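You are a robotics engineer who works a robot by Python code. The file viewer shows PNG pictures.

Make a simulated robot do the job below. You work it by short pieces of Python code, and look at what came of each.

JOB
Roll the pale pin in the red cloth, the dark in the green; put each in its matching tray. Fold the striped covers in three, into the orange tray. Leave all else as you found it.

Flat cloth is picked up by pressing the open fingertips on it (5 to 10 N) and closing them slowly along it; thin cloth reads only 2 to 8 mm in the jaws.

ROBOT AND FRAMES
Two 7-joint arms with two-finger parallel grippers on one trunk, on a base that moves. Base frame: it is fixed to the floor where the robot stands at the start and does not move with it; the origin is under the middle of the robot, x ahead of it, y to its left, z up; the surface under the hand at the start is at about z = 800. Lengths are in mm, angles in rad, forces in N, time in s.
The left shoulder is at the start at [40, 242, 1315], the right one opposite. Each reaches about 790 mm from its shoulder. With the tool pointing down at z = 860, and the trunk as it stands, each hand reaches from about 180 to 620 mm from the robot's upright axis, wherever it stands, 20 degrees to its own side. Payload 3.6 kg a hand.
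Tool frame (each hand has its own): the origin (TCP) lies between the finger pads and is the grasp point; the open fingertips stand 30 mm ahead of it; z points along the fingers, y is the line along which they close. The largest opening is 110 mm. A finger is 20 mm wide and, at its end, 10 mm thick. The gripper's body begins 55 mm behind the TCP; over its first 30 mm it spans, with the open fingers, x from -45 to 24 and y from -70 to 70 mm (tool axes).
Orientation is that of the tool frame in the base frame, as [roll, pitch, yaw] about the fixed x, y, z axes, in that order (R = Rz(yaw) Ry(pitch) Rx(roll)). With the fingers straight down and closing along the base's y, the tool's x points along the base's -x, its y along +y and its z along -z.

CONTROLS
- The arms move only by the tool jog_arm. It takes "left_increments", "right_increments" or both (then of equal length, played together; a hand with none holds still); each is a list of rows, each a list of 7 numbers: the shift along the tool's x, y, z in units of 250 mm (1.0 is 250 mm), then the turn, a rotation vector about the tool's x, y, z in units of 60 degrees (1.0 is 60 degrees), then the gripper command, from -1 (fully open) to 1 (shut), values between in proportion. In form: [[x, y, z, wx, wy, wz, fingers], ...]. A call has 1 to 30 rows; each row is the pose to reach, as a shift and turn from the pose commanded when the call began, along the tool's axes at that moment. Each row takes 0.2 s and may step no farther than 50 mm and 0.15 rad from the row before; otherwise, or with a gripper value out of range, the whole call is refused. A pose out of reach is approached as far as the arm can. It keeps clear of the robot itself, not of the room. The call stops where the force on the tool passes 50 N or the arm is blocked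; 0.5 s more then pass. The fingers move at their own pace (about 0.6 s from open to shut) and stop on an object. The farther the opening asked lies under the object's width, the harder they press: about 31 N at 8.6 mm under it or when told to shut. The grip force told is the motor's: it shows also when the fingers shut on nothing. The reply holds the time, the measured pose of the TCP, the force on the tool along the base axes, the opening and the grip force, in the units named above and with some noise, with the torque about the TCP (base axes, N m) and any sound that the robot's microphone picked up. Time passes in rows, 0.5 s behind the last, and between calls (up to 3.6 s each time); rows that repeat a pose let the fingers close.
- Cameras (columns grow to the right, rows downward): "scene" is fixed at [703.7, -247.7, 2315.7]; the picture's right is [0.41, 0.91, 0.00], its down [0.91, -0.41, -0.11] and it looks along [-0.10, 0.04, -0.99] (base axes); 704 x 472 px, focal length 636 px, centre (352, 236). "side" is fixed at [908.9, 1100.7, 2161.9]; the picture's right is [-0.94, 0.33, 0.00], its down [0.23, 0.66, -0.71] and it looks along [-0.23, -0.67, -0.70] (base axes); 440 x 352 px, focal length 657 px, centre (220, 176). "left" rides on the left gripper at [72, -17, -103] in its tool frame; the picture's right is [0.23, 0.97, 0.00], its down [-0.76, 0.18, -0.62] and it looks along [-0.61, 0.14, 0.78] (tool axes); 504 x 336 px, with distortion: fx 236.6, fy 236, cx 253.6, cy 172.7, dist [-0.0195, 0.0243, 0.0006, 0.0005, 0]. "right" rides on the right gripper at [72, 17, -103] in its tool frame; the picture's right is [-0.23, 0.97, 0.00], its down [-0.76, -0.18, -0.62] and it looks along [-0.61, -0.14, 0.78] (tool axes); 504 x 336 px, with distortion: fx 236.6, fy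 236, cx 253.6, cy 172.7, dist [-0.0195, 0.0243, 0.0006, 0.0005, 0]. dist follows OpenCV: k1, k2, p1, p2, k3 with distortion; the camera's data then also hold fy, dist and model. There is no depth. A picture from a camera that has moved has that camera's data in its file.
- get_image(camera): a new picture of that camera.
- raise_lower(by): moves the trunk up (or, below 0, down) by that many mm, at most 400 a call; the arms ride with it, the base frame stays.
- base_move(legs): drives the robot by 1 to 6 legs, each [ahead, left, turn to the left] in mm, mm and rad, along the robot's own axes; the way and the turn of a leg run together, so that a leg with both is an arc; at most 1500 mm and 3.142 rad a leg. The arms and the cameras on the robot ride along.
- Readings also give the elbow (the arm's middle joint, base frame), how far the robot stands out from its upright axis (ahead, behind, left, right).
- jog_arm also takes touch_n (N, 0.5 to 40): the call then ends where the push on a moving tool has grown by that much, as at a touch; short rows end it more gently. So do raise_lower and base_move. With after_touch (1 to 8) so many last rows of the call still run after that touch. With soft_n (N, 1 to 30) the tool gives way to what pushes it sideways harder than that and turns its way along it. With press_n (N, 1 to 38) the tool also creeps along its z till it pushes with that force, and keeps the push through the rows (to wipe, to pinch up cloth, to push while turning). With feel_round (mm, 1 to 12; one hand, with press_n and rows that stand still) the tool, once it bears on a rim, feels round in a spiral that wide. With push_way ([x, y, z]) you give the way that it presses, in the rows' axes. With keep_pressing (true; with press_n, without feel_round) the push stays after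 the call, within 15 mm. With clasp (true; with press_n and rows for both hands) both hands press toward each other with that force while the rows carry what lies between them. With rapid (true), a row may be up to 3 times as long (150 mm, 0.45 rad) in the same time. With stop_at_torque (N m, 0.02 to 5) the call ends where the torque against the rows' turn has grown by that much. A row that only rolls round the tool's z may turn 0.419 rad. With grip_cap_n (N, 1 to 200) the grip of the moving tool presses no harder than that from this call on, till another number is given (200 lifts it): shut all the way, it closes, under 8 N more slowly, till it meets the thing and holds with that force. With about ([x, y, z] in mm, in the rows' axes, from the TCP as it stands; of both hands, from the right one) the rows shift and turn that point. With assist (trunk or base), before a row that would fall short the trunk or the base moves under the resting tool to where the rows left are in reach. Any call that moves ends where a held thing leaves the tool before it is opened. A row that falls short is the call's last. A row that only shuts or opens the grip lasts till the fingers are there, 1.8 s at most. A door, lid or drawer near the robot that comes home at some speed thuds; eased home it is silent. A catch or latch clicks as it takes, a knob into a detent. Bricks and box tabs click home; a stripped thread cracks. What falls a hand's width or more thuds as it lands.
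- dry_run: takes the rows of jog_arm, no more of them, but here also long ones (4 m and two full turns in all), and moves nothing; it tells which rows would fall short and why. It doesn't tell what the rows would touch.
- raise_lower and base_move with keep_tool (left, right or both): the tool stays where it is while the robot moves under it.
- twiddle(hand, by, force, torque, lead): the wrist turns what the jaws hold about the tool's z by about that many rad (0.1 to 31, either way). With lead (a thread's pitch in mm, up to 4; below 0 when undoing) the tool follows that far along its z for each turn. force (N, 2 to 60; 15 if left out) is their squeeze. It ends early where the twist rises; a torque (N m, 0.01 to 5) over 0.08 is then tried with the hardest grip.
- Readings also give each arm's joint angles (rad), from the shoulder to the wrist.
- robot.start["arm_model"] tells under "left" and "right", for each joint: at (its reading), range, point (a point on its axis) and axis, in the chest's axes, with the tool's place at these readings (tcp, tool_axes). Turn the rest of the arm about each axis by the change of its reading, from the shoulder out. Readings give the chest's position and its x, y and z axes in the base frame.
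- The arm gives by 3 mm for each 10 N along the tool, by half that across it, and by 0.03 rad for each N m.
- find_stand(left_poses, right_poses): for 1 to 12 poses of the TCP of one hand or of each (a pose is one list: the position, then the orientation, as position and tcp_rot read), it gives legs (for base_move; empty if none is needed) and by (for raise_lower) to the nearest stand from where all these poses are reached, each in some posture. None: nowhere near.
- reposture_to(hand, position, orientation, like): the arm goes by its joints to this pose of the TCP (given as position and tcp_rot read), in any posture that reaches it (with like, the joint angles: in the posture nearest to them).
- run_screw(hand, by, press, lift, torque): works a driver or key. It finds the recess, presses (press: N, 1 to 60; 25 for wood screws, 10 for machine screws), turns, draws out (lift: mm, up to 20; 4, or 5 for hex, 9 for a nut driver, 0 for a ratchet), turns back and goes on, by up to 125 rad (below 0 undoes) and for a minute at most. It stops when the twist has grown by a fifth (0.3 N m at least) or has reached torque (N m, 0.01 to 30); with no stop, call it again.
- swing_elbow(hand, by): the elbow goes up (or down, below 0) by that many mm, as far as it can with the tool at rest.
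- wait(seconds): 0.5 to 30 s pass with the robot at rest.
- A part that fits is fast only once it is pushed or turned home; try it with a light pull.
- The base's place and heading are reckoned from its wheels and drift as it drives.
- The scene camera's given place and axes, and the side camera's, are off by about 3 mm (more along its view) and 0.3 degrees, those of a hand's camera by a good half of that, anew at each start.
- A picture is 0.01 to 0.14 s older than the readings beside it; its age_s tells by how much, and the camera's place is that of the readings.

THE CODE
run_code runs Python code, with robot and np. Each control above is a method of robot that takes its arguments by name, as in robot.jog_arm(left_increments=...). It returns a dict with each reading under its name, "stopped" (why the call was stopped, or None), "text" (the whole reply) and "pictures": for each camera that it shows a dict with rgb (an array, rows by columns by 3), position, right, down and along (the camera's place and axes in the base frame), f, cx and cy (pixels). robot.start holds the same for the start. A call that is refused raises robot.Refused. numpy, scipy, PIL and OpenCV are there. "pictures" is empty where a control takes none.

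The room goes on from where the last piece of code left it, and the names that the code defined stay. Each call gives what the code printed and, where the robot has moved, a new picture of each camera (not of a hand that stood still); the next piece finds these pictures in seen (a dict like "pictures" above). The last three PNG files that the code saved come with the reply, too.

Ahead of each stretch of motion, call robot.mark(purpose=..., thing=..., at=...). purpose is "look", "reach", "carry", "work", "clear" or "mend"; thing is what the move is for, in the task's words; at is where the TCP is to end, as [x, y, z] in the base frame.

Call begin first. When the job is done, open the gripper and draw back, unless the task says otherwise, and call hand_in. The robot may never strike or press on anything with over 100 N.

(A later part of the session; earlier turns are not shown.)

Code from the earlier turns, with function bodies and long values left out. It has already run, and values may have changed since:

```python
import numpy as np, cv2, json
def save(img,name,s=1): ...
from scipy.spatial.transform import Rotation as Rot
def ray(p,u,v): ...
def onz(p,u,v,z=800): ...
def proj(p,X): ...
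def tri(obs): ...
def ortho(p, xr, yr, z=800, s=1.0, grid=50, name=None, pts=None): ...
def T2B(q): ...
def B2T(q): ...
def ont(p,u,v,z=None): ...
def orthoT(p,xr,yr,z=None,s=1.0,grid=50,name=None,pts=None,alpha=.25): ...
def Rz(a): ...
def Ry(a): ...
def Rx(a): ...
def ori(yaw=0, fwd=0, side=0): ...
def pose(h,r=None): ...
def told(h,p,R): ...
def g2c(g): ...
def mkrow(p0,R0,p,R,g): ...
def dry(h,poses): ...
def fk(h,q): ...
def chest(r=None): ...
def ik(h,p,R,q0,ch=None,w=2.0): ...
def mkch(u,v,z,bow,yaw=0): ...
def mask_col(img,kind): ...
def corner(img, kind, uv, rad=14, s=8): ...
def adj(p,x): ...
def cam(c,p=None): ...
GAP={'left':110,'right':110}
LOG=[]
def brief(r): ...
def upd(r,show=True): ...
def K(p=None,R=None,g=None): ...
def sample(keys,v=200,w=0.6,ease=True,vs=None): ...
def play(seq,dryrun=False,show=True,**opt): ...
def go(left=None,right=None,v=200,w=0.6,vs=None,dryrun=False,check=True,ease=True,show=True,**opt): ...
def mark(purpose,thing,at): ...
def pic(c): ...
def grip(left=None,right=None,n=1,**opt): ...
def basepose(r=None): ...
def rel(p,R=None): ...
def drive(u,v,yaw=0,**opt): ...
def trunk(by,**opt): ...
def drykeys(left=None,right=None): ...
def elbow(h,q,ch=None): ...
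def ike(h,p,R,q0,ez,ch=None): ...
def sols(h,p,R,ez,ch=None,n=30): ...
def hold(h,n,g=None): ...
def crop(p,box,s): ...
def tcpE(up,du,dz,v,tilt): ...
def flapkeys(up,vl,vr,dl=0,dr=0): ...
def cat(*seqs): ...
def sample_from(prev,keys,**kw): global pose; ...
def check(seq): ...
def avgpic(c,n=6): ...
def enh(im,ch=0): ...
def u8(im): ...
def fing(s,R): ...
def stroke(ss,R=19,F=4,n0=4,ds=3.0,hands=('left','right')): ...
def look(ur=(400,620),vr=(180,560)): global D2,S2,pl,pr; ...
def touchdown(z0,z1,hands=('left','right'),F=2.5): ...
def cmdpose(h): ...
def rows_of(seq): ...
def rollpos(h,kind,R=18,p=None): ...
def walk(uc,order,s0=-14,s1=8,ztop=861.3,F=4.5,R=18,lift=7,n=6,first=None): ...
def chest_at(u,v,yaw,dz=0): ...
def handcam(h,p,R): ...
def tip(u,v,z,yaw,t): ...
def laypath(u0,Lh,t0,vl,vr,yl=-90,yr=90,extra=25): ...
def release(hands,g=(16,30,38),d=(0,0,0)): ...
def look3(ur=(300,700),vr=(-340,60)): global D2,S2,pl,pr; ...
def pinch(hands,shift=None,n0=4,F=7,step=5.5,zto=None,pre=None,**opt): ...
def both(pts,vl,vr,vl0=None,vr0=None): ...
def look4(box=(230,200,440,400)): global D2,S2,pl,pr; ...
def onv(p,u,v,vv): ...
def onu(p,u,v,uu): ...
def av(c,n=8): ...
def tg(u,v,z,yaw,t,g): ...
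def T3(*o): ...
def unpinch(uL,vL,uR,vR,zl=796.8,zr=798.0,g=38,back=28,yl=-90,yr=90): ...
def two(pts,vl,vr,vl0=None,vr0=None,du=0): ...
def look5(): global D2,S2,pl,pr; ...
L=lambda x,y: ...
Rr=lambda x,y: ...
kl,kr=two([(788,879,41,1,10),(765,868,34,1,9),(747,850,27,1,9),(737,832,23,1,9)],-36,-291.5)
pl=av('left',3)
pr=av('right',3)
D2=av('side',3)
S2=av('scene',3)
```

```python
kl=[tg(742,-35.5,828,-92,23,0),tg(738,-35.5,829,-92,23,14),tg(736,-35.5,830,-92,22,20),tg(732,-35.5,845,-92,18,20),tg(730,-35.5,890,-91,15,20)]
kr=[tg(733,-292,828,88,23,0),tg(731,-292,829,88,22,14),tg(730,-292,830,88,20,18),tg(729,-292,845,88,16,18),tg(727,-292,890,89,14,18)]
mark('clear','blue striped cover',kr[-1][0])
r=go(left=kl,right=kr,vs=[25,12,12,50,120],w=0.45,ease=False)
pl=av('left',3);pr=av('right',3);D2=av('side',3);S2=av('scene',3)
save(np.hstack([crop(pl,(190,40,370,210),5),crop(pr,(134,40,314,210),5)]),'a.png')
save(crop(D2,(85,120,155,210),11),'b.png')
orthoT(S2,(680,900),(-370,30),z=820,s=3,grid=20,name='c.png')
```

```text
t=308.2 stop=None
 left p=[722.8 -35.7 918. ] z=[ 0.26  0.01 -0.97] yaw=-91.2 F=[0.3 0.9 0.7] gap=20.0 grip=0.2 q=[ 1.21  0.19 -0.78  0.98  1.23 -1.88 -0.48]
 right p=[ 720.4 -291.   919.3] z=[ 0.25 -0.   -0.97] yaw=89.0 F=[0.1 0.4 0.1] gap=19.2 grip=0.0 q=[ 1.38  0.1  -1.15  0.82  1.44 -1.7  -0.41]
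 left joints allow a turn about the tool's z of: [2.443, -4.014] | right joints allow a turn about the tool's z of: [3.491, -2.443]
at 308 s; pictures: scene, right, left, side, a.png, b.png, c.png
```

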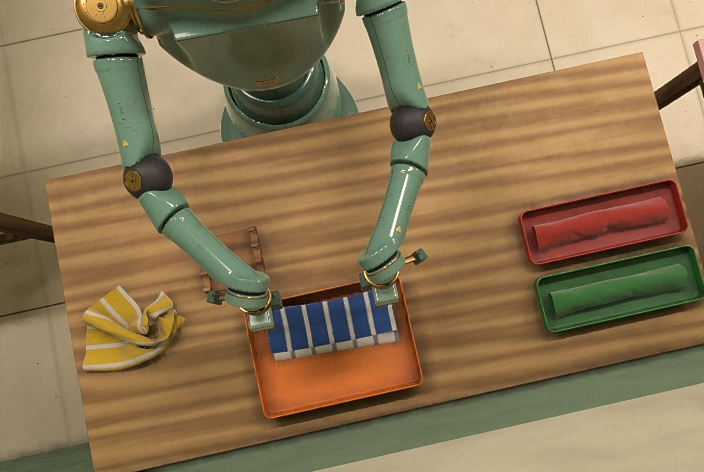

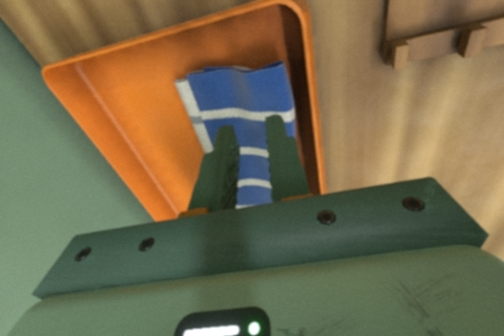

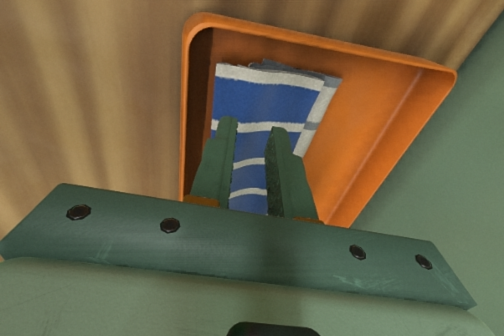

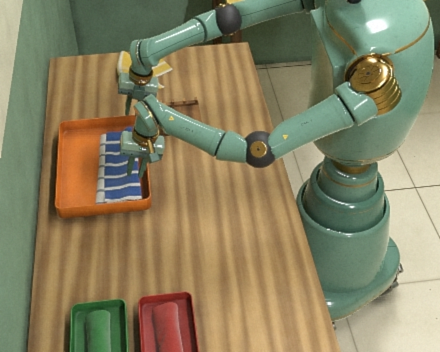

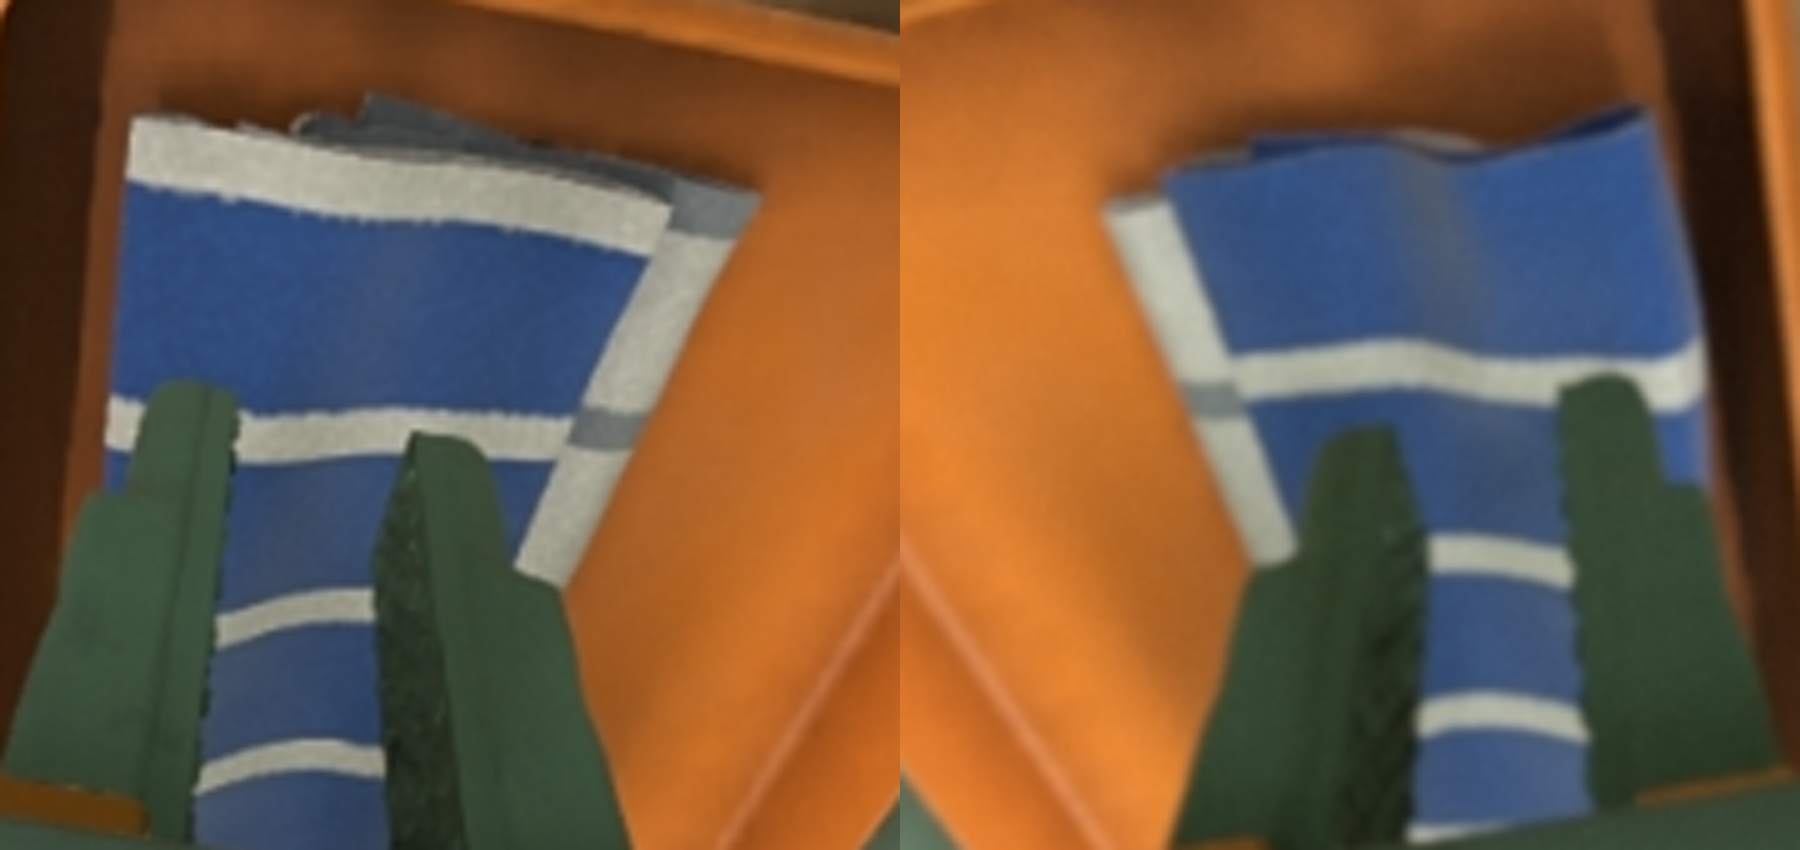

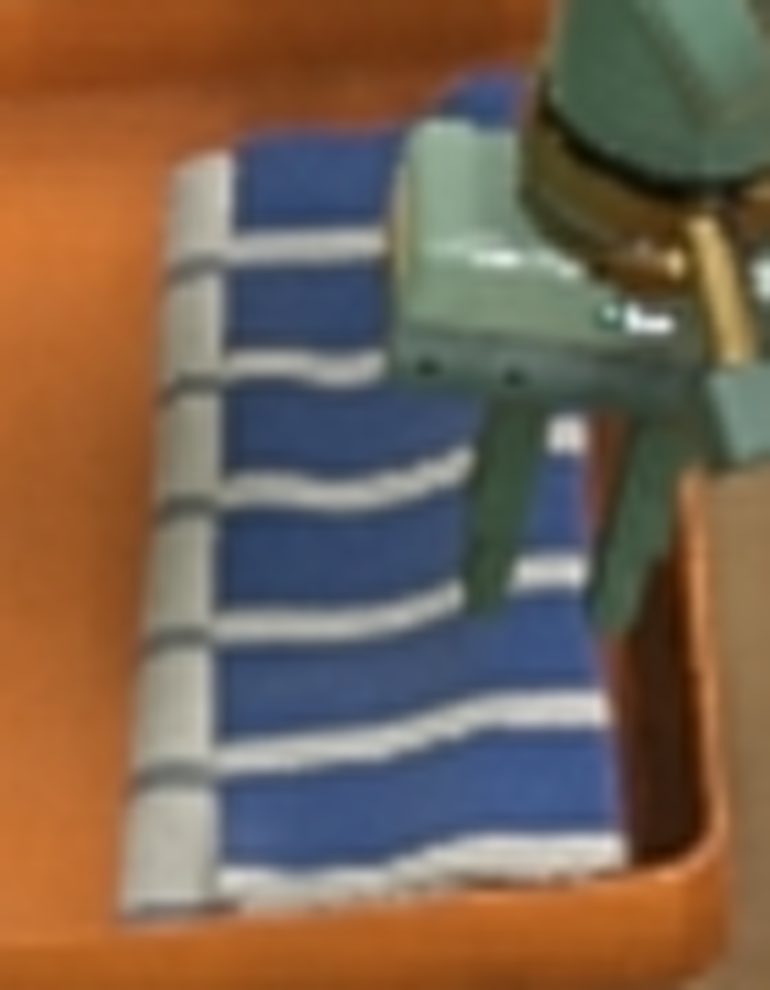

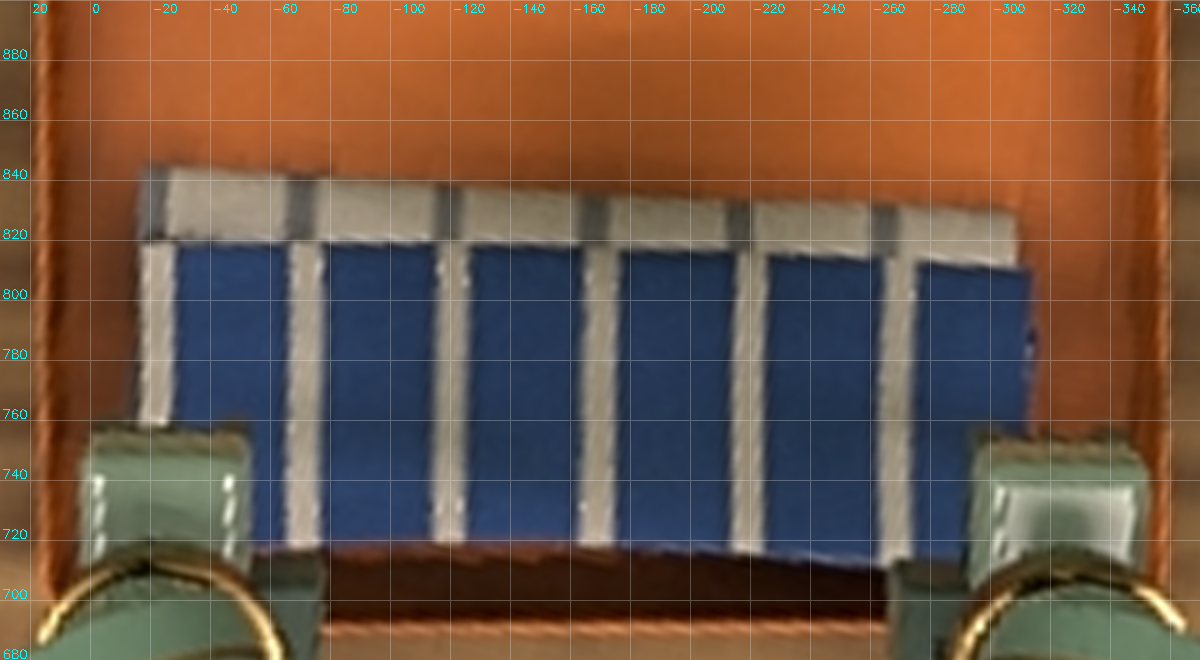

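```python
kl=[tg(700,-20,915,-90,13,22),tg(600,40,930,-90,6,30),tg(520,120,935,-90,0,34),tg(495,140,930,-90,0,34)]
kr=[tg(700,-330,905,92,12,20),tg(640,-500,905,105,5,30),tg(610,-625,880,116,0,34),tg(612,-644,842,118,0,34)]
check({'right':[tg(640,-500,905,105,5,30),tg(612,-644,842,118,0,34),tg(612,-644,797,118,0,34)]})
mark('reach','yellow striped cover',kr[-1][0])
r=go(left=kl,right=kr,vs=[180,240,220,110])
S2=av('scene');pr=av('right');D2=av('side')
orthoT(pr,(550,700),(-730,-570),z=800.5,s=6,grid=10,name='a.png')
orthoT(S2,(680,960),(-370,30),z=818,s=3,grid=20,name='b.png')
save(crop(D2,(45,105,165,225),8),'c.png')
```

```text
t=311.0 stop=None
 left p=[494.5 140.  960. ] z=[ 0.01 -0.   -1.  ] yaw=-89.9 F=[ 0.1  0.6 -0.4] gap=34.0 grip=0.0 q=[ 0.86  1.03 -0.65  2.    2.12 -2.34  0.06]
 right p=[ 611.8 -644.8  872. ] z=[-0. -0. -1.] yaw=118.0 F=[0.5 0.4 0. ] gap=32.2 grip=0.1 q=[ 1.15  0.81 -0.96  1.02  1.74 -1.85 -1.4 ]
 left joints allow a turn about the tool's z of: [3.316, -3.142] | right joints allow a turn about the tool's z of: [4.363, -1.571]
at 311 s; pictures: scene, right, left, side, a.png, b.png, c.png
```

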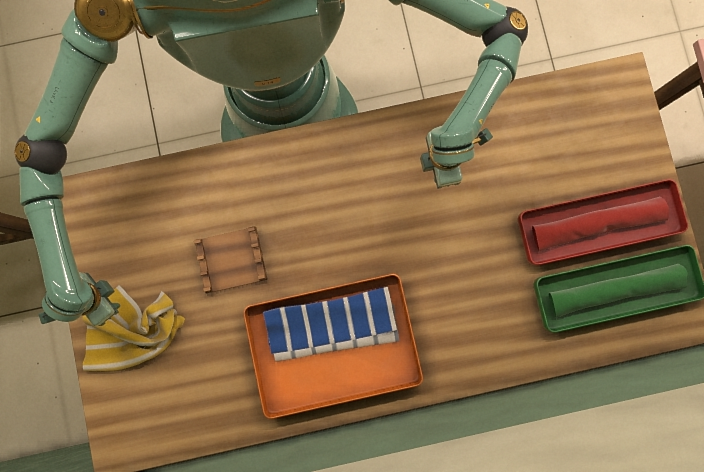

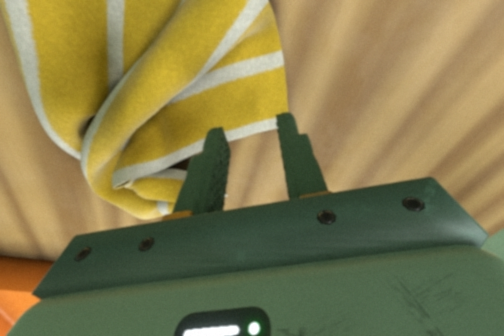

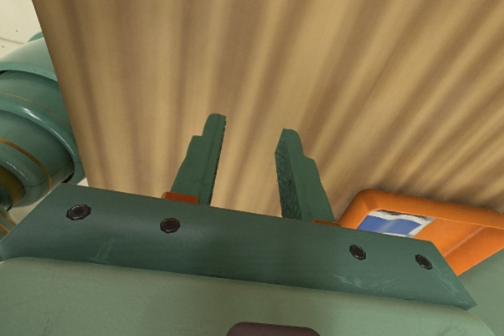

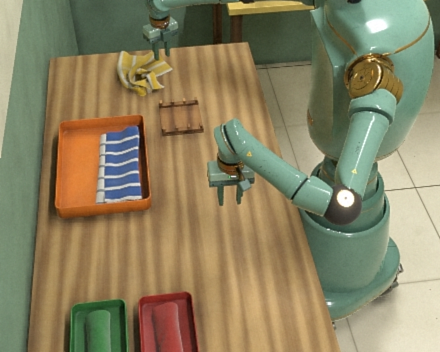

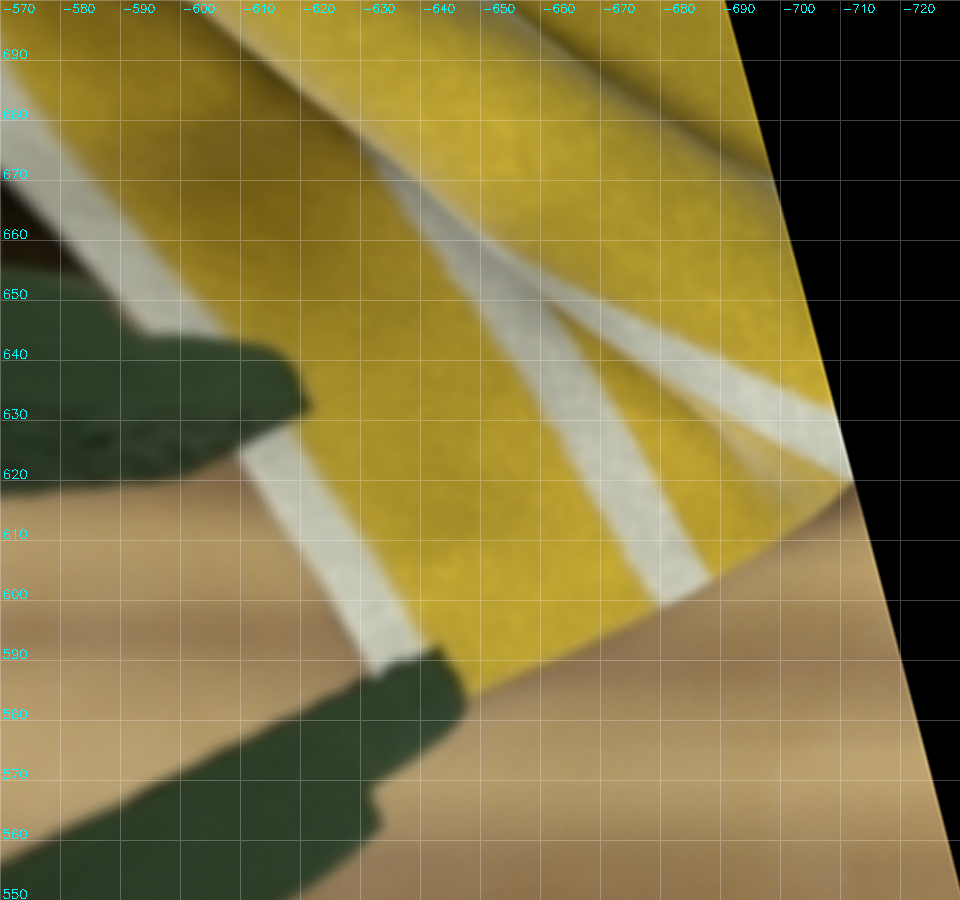

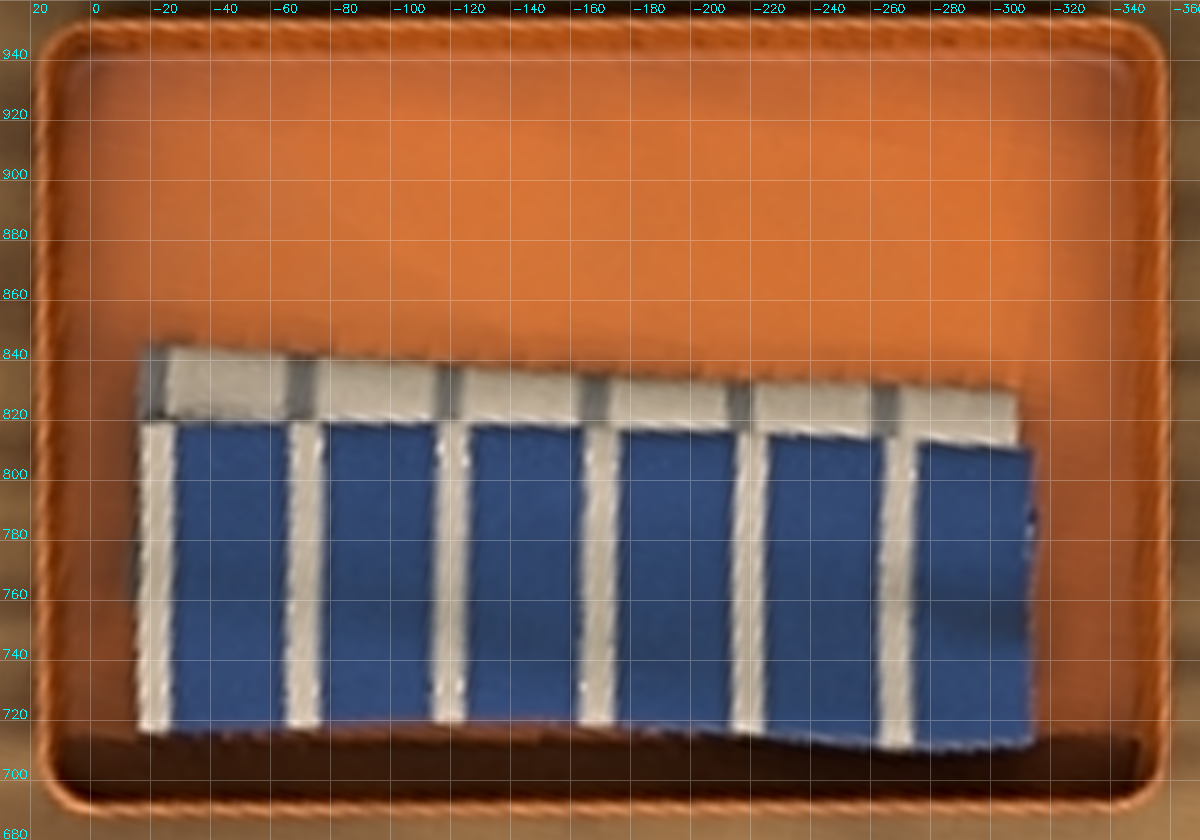

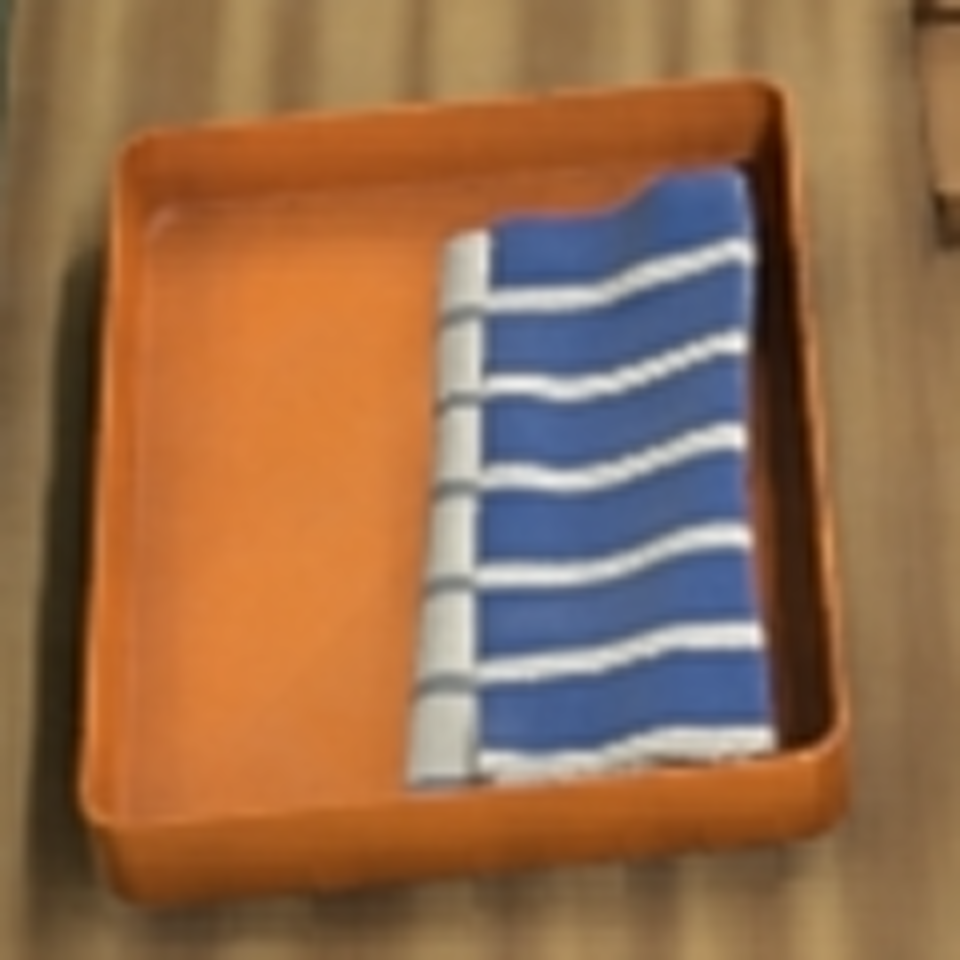

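```python
mark('reach','yellow striped cover',[614,-644,829])
s=sample({'right':[K([614,-644,838],ori(117,0),34)]},v=110,ease=False)
r=play(s,show=False)
r=pinch(['right'],shift={'right':(2,1,0)},n0=4,F=7,zto=831.5,pre={'right':(614,-644)})
pr=av('right');save(crop(pr,(140,30,380,220),4.5),'a.png')
```

```text
t=320.3 stop=None
 left p=[494.2 140.2 960.1] z=[ 0.01 -0.   -1.  ] yaw=-89.9 F=[0.1 0.8 0.1] gap=34.0 grip=0.1 q=[ 0.86  1.03 -0.65  2.    2.13 -2.35  0.06]
 right p=[ 616.1 -642.7  825.2] z=[-0.    0.01 -1.  ] yaw=117.2 F=[ 0.8 -0.5  7.6] gap=0.0 grip=2.8 q=[ 1.11  0.73 -0.95  0.87  1.65 -1.72 -1.51]
 right joints allow a turn about the tool's z of: [4.538, -1.396]
at 320 s; pictures: scene, right, side, a.png
```

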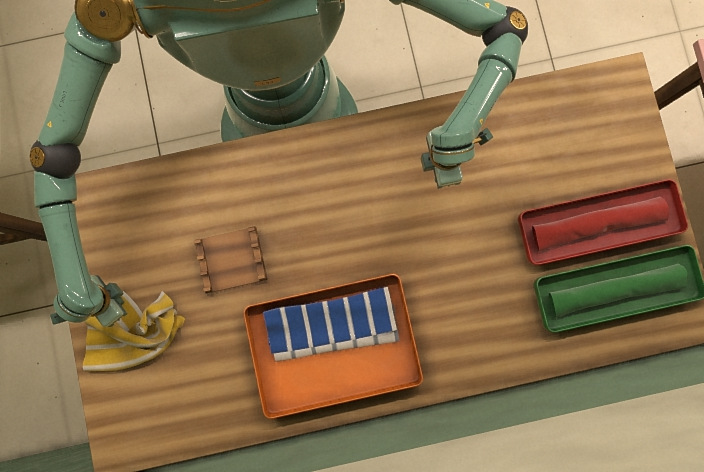

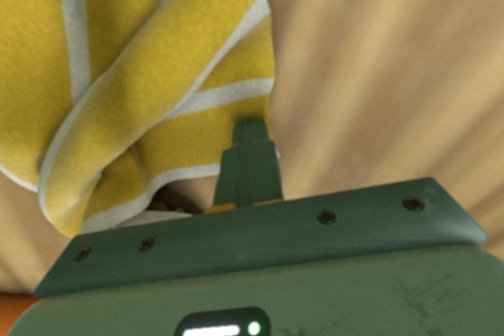

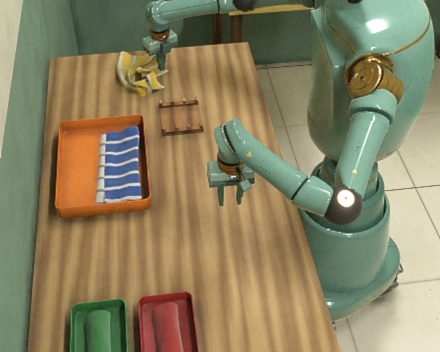

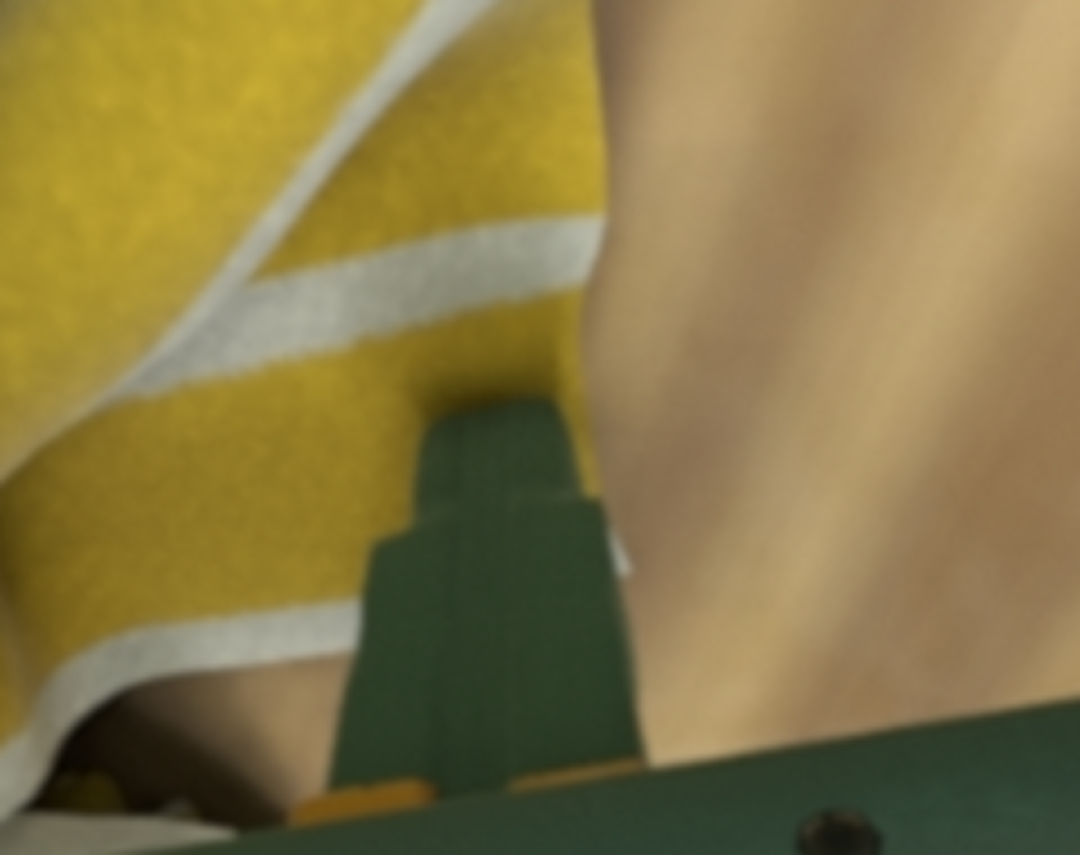

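```python
print({k:v for k,v in LOG[-1].items() if 'right' in k and ('torque' in k or 'force' in k)})
p,R=pose('right')
mark('mend','yellow striped cover',p)
q=p+[0,0,-1.8]
s={'right':[(q,R,g) for g in (12,20,28,36,36,36,36)]}
r=play(s)
print({k:v for k,v in r.items() if 'right' in k and ('torque' in k or 'force' in k)})
for l in LOG[-8:]:
    print(l.get('time'),l.get('right_opening'),{k:np.round(B2T(v),3) for k,v in l.items() if 'right' in k and ('torque' in k or 'force' in k) and np.ndim(v)==1})
pr=av('right');save(crop(pr,(140,30,380,220),4.5),'a.png')
orthoT(pr,(550,700),(-730,-570),z=797.5,s=6,grid=10,name='b.png')
```

```text
{'right_ft_force': [0.7, -0.7, 7.6], 'right_torque': [-0.05, 0.1, 0.01], 'right_grip_force': 2.8}
t=322.5 stop=None
 left p=[494.4 140.3 959.9] z=[ 0.01 -0.   -1.  ] yaw=-89.9 F=[0.3 0.7 0.1] gap=34.0 grip=0.1 q=[ 0.86  1.03 -0.65  2.    2.13 -2.35  0.06]
 right p=[ 616.9 -642.5  825.5] z=[-0.    0.01 -1.  ] yaw=117.2 F=[1.3 1.1 5.5] gap=35.5 grip=0.1 q=[ 1.11  0.72 -0.95  0.86  1.65 -1.72 -1.51]
 right joints allow a turn about the tool's z of: [4.538, -1.396]
{'right_ft_force': [1.5, 0.8, 5.5], 'right_mean force': [1.52, 0.62, 5.57], 'right_torque': [-0.03, 0.11, 0.0], 'right_grip_force': 0.1}
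301.9 None {'right_ft_force': array([ 0. ,  0. , -0.1]), 'right_torque': array([0.  , 0.  , 0.03])}
304.0 None {'right_ft_force': array([-0.06,  0.8 ,  0.3 ]), 'right_torque': array([-0.07,  0.06, -0.06])}
306.2 None {'right_ft_force': array([0.23, 0.35, 0.3 ]), 'right_torque': array([-0.04,  0.03, -0.01])}
308.2 None {'right_ft_force': array([0.12, 0.43, 0.1 ]), 'right_torque': array([-0.04,  0.02,  0.  ])}
311.0 None {'right_ft_force': array([0.53, 0.41, 0.  ]), 'right_torque': array([-0.06,  0.07,  0.01])}
311.8 None {'right_ft_force': array([0.31, 0.47, 0.1 ]), 'right_torque': array([-0.07,  0.05,  0.02])}
320.3 None {'right_ft_force': array([ 0.83, -0.54,  7.6 ]), 'right_torque': array([-0.07,  0.09,  0.01])}
322.5 None {'right_ft_force': array([1.31, 1.09, 5.5 ]), 'right_mean force': array([1.36, 0.92, 5.57]), 'right_torque': array([-0.05,  0.1 ,  0.  ])}
at 323 s; pictures: scene, right, side, a.png, b.png
```

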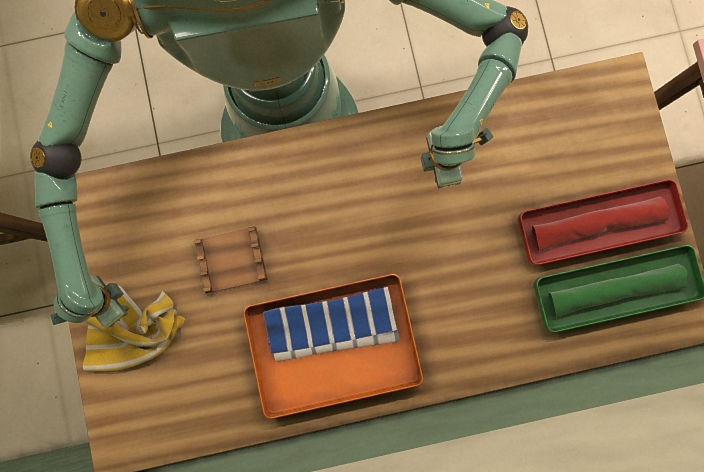

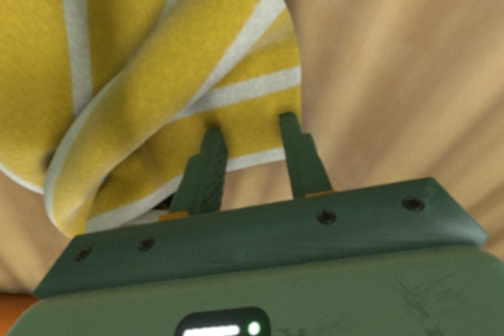

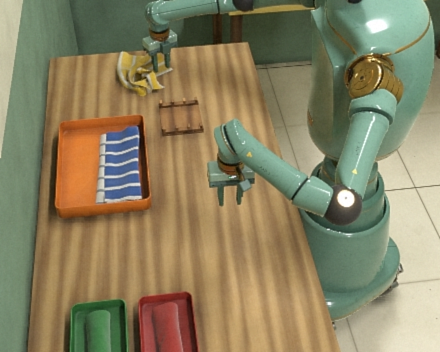

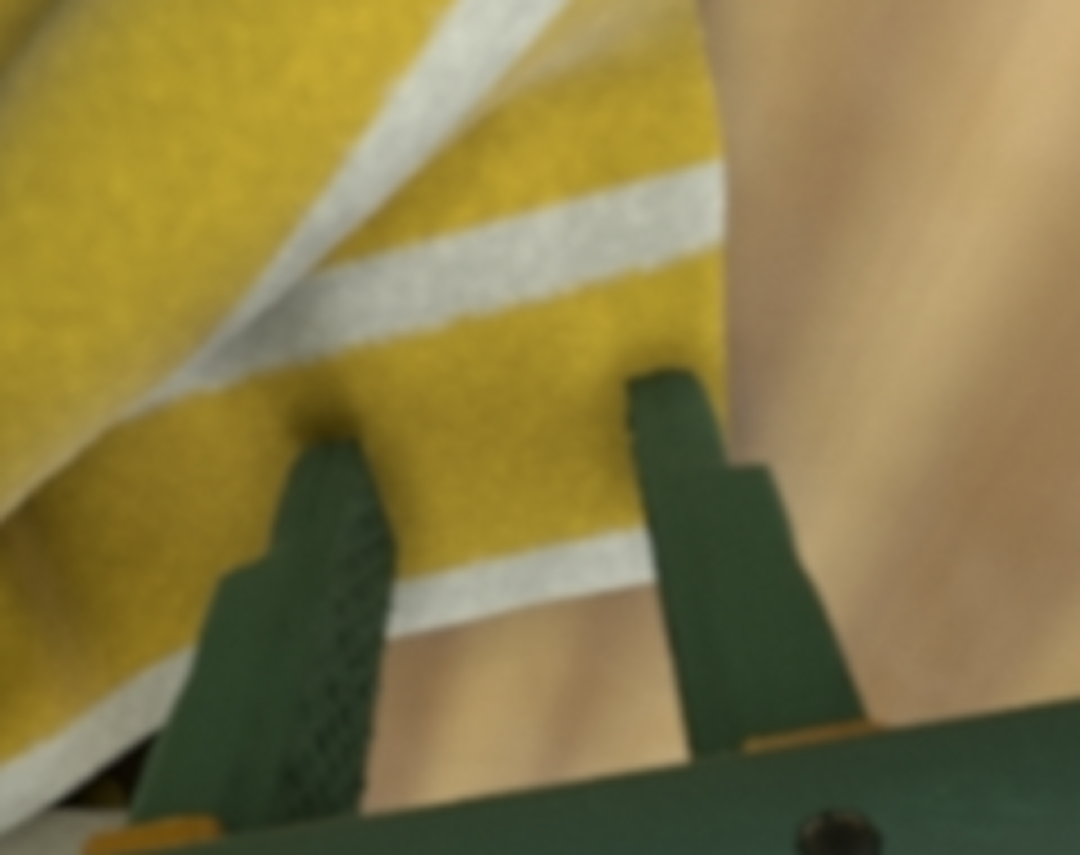

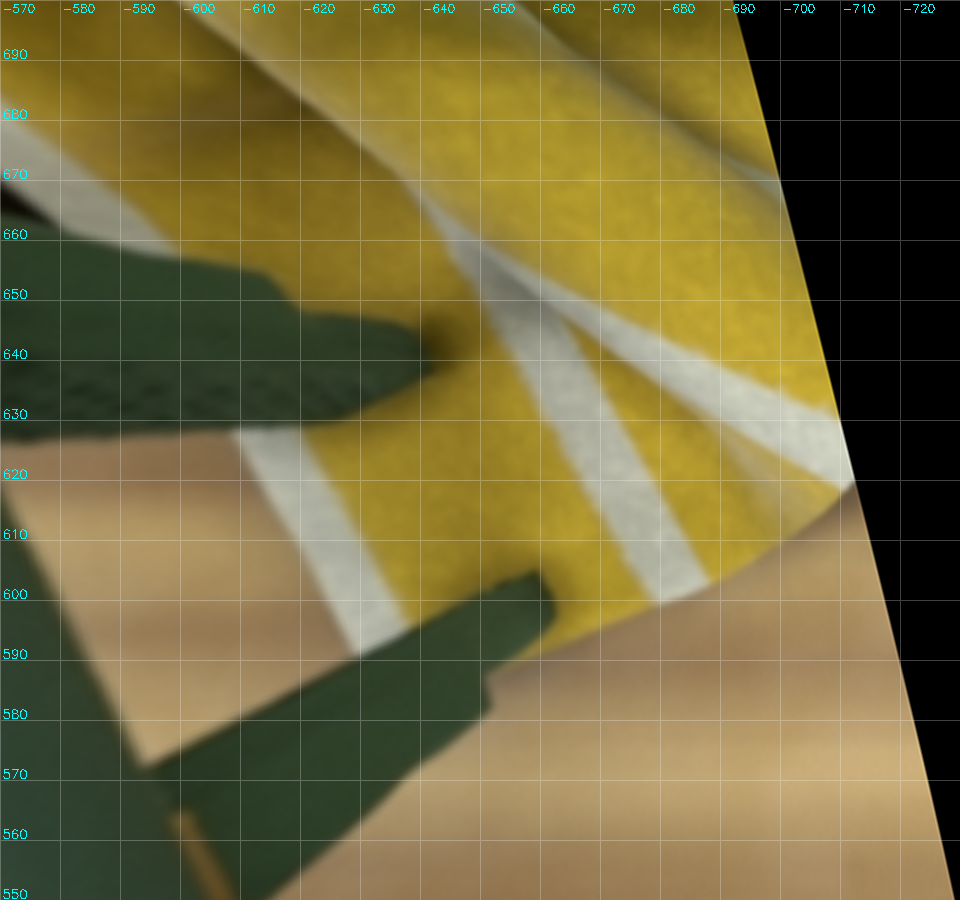

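```python
def cop(h,r,base,F0=(0.3,0.45,0.05)):
    F=B2T(r.get(h+'_mean force',r[h+'_ft_force']))-np.array(F0);t=B2T(r[h+'_torque'])-np.array(base)
    y=(t[0]-0.03*F[1])/F[2]*1000;x=(-0.03*F[0]-t[1])/F[2]*1000
    return np.round([x,y],1),np.round(F,1)
p,R=pose('right')
sd=np.array([np.cos(np.radians(27)),np.sin(np.radians(27)),0])
ax=np.cross([0,0,1.],sd)      # turning about this lowers the +s finger
R2=Rot.from_rotvec(np.radians(0.6)*ax).as_matrix()@R
print(np.round(R[:,2],4),np.round(R2[:,2],4))
q=p+30*R[:,2]-30*R2[:,2]+[0,0,-2.6]
r=play({'right':[(q,R2,36)]*3})
print(cop('right',r,(-0.07,0.05,0.02)),np.round(pose('right')[1][:,2],4))
```

```text
[-0.    0.01 -1.  ] [-0.01  0.   -1.  ]
t=323.2 stop=None
 left p=[494.3 140.3 960. ] z=[ 0.01 -0.   -1.  ] yaw=-89.9 F=[0.2 0.8 0. ] gap=34.0 grip=0.0 q=[ 0.86  1.03 -0.65  2.    2.13 -2.35  0.06]
 right p=[ 617.  -642.1  825.4] z=[-0. -0. -1.] yaw=117.1 F=[ 1.5 -0.1  7.2] gap=35.5 grip=0.1 q=[ 1.11  0.72 -0.96  0.86  1.64 -1.72 -1.5 ]
 right joints allow a turn about the tool's z of: [4.538, -1.396]
(array([-16. ,   1.1]), array([ 1.3, -0.5,  7.2])) [-0.01 -0.   -1.  ]
at 323 s; pictures: scene, side
```

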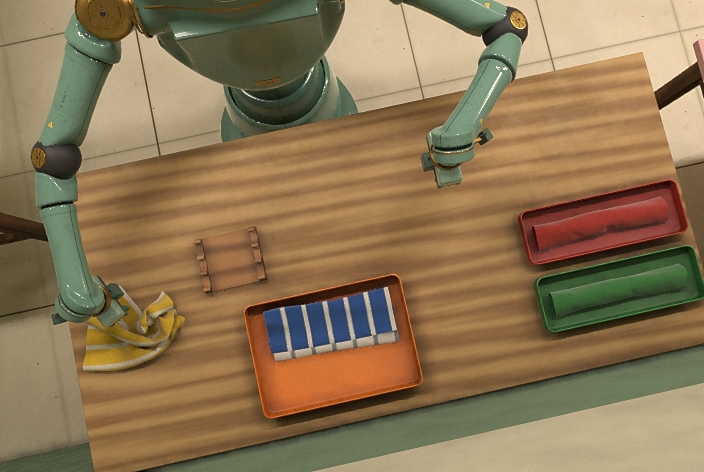

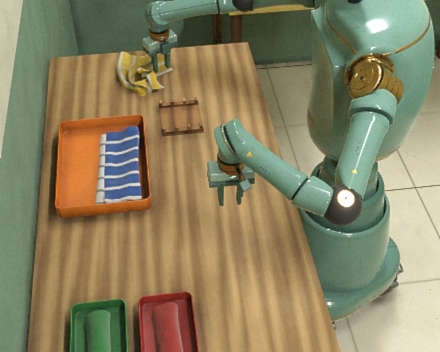

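```python
p,R=pose('right')
R3=Rot.from_rotvec(np.radians(0.9)*ax).as_matrix()@R2
q=p+30*R[:,2]-30*R3[:,2]+[-0.3,0,-2.6]
r=play({'right':[(q,R3,36)]*3})
print(cop('right',r,(-0.07,0.05,0.02)),(pose('right')[1][:,2]*1000).round(1))
```

```text
t=323.9 stop=None
 left p=[494.2 140.1 960. ] z=[ 0.01 -0.   -1.  ] yaw=-89.9 F=[ 0.1  0.5 -0.1] gap=34.0 grip=0.1 q=[ 0.86  1.03 -0.65  2.    2.13 -2.35  0.06]
 right p=[ 617.6 -642.3  825.1] z=[-0.03 -0.   -1.  ] yaw=117.2 F=[ 0.1 -0.6  7.3] gap=35.5 grip=0.1 q=[ 1.13  0.7  -0.96  0.81  1.65 -1.75 -1.52]
 right joints allow a turn about the tool's z of: [4.538, -1.396]
(array([13.6,  5.9]), array([ 0.2, -0.5,  8.2])) [ -31.8   -0.6 -999.5]
at 324 s; pictures: scene, side
```

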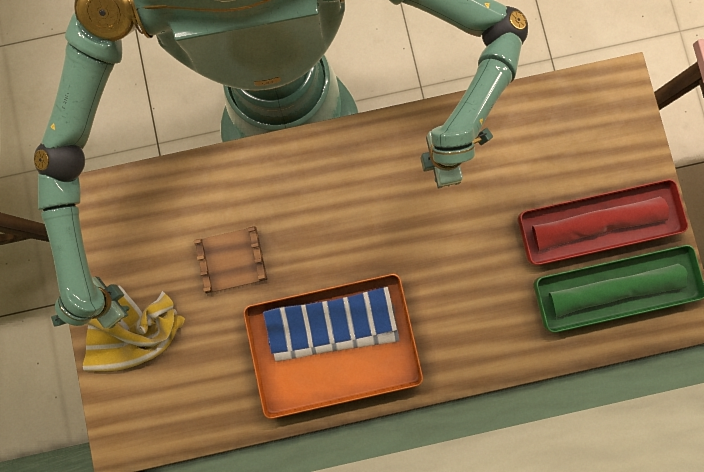

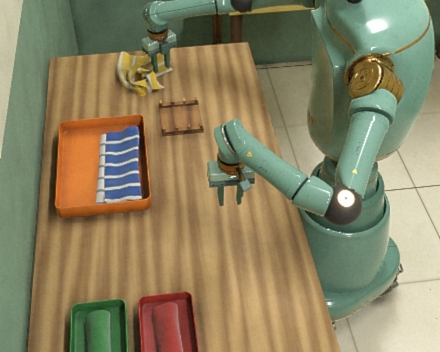

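```python
p,R=pose('right')
R4=Rot.from_rotvec(-0.011*ax).as_matrix()@R
q=p+30*R[:,2]-30*R4[:,2]
rows=[mkrow(p,R,q,R4,g) for g in (36,36,31,26,21,15,9,0,0)]
mark('mend','yellow striped cover',p)
r=robot.jog_arm(right_increments=rows,press_n=8.5);GAP['right']=0;upd(r)
pr=av('right');save(crop(pr,(140,30,380,220),4.5),'a.png')
```

```text
t=331.7 stop=None
 left p=[493.8 140.6 960.1] z=[ 0.01 -0.   -1.  ] yaw=-89.9 F=[-0.1  0.5  0.1] gap=34.0 grip=0.0 q=[ 0.86  1.03 -0.65  2.    2.13 -2.35  0.06]
 right p=[ 616.8 -642.4  825.3] z=[-0.02  0.   -1.  ] yaw=117.3 F=[-0.  -0.8  9.5] gap=1.9 grip=15.5 q=[ 1.12  0.7  -0.95  0.83  1.65 -1.74 -1.52]
 right joints allow a turn about the tool's z of: [4.538, -1.396]
at 332 s; pictures: scene, right, side, a.png
```

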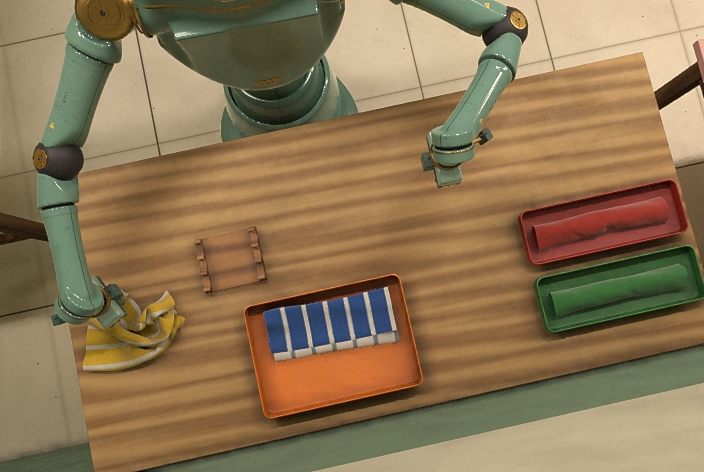

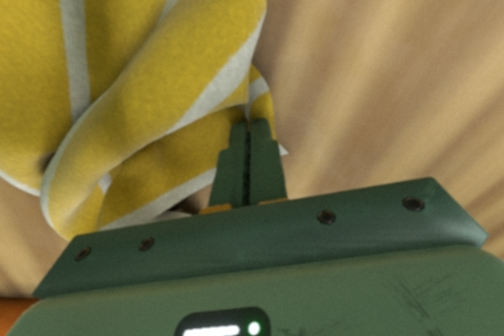

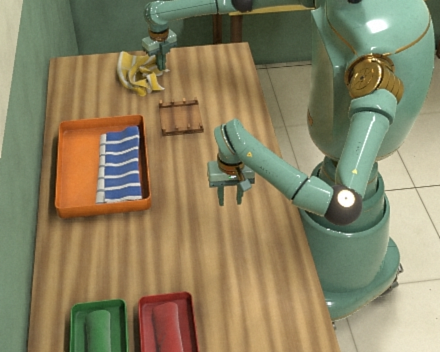

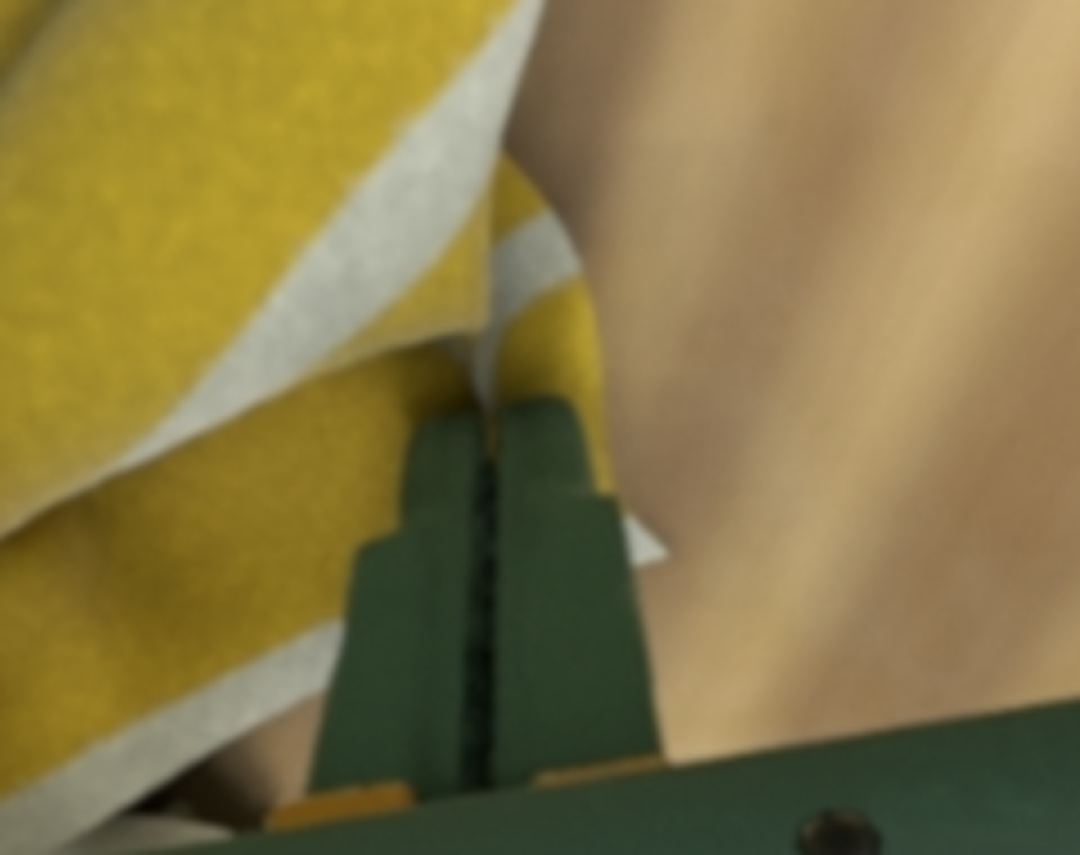

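```python
kr=[tg(608,-639,815,117,0,0),tg(540,-615,828,108,0,0),tg(450,-570,830,92,0,0),tg(402,-495,830,78,0,0),tg(388,-410,830,68,0,0)]
mark('work','yellow striped cover',kr[-1][0])
r=go(right=kr,vs=[80,160,180,180,160])
S2=av('scene',3);pr=av('right',3);D2=av('side',3)
orthoT(S2,(250,660),(-780,-280),z=803,s=2.6,grid=20,name='a.png')
save(crop(D2,(150,30,290,150),7),'c.png')
```

```text
t=334.9 stop=None
 left p=[494.5 140.2 960.1] z=[ 0.01 -0.   -1.  ] yaw=-89.9 F=[0.3 0.5 0. ] gap=34.0 grip=0.0 q=[ 0.86  1.03 -0.66  2.    2.13 -2.35  0.06]
 right p=[ 389.2 -408.8  858.5] z=[-0. -0. -1.] yaw=67.9 F=[-0.   0.2  0.4] gap=1.9 grip=15.6 q=[ 0.88  0.96 -1.2   2.28  1.66 -1.97  0.66]
 right joints allow a turn about the tool's z of: [2.269, -3.665]
at 335 s; pictures: scene, right, side, a.png, c.png
```

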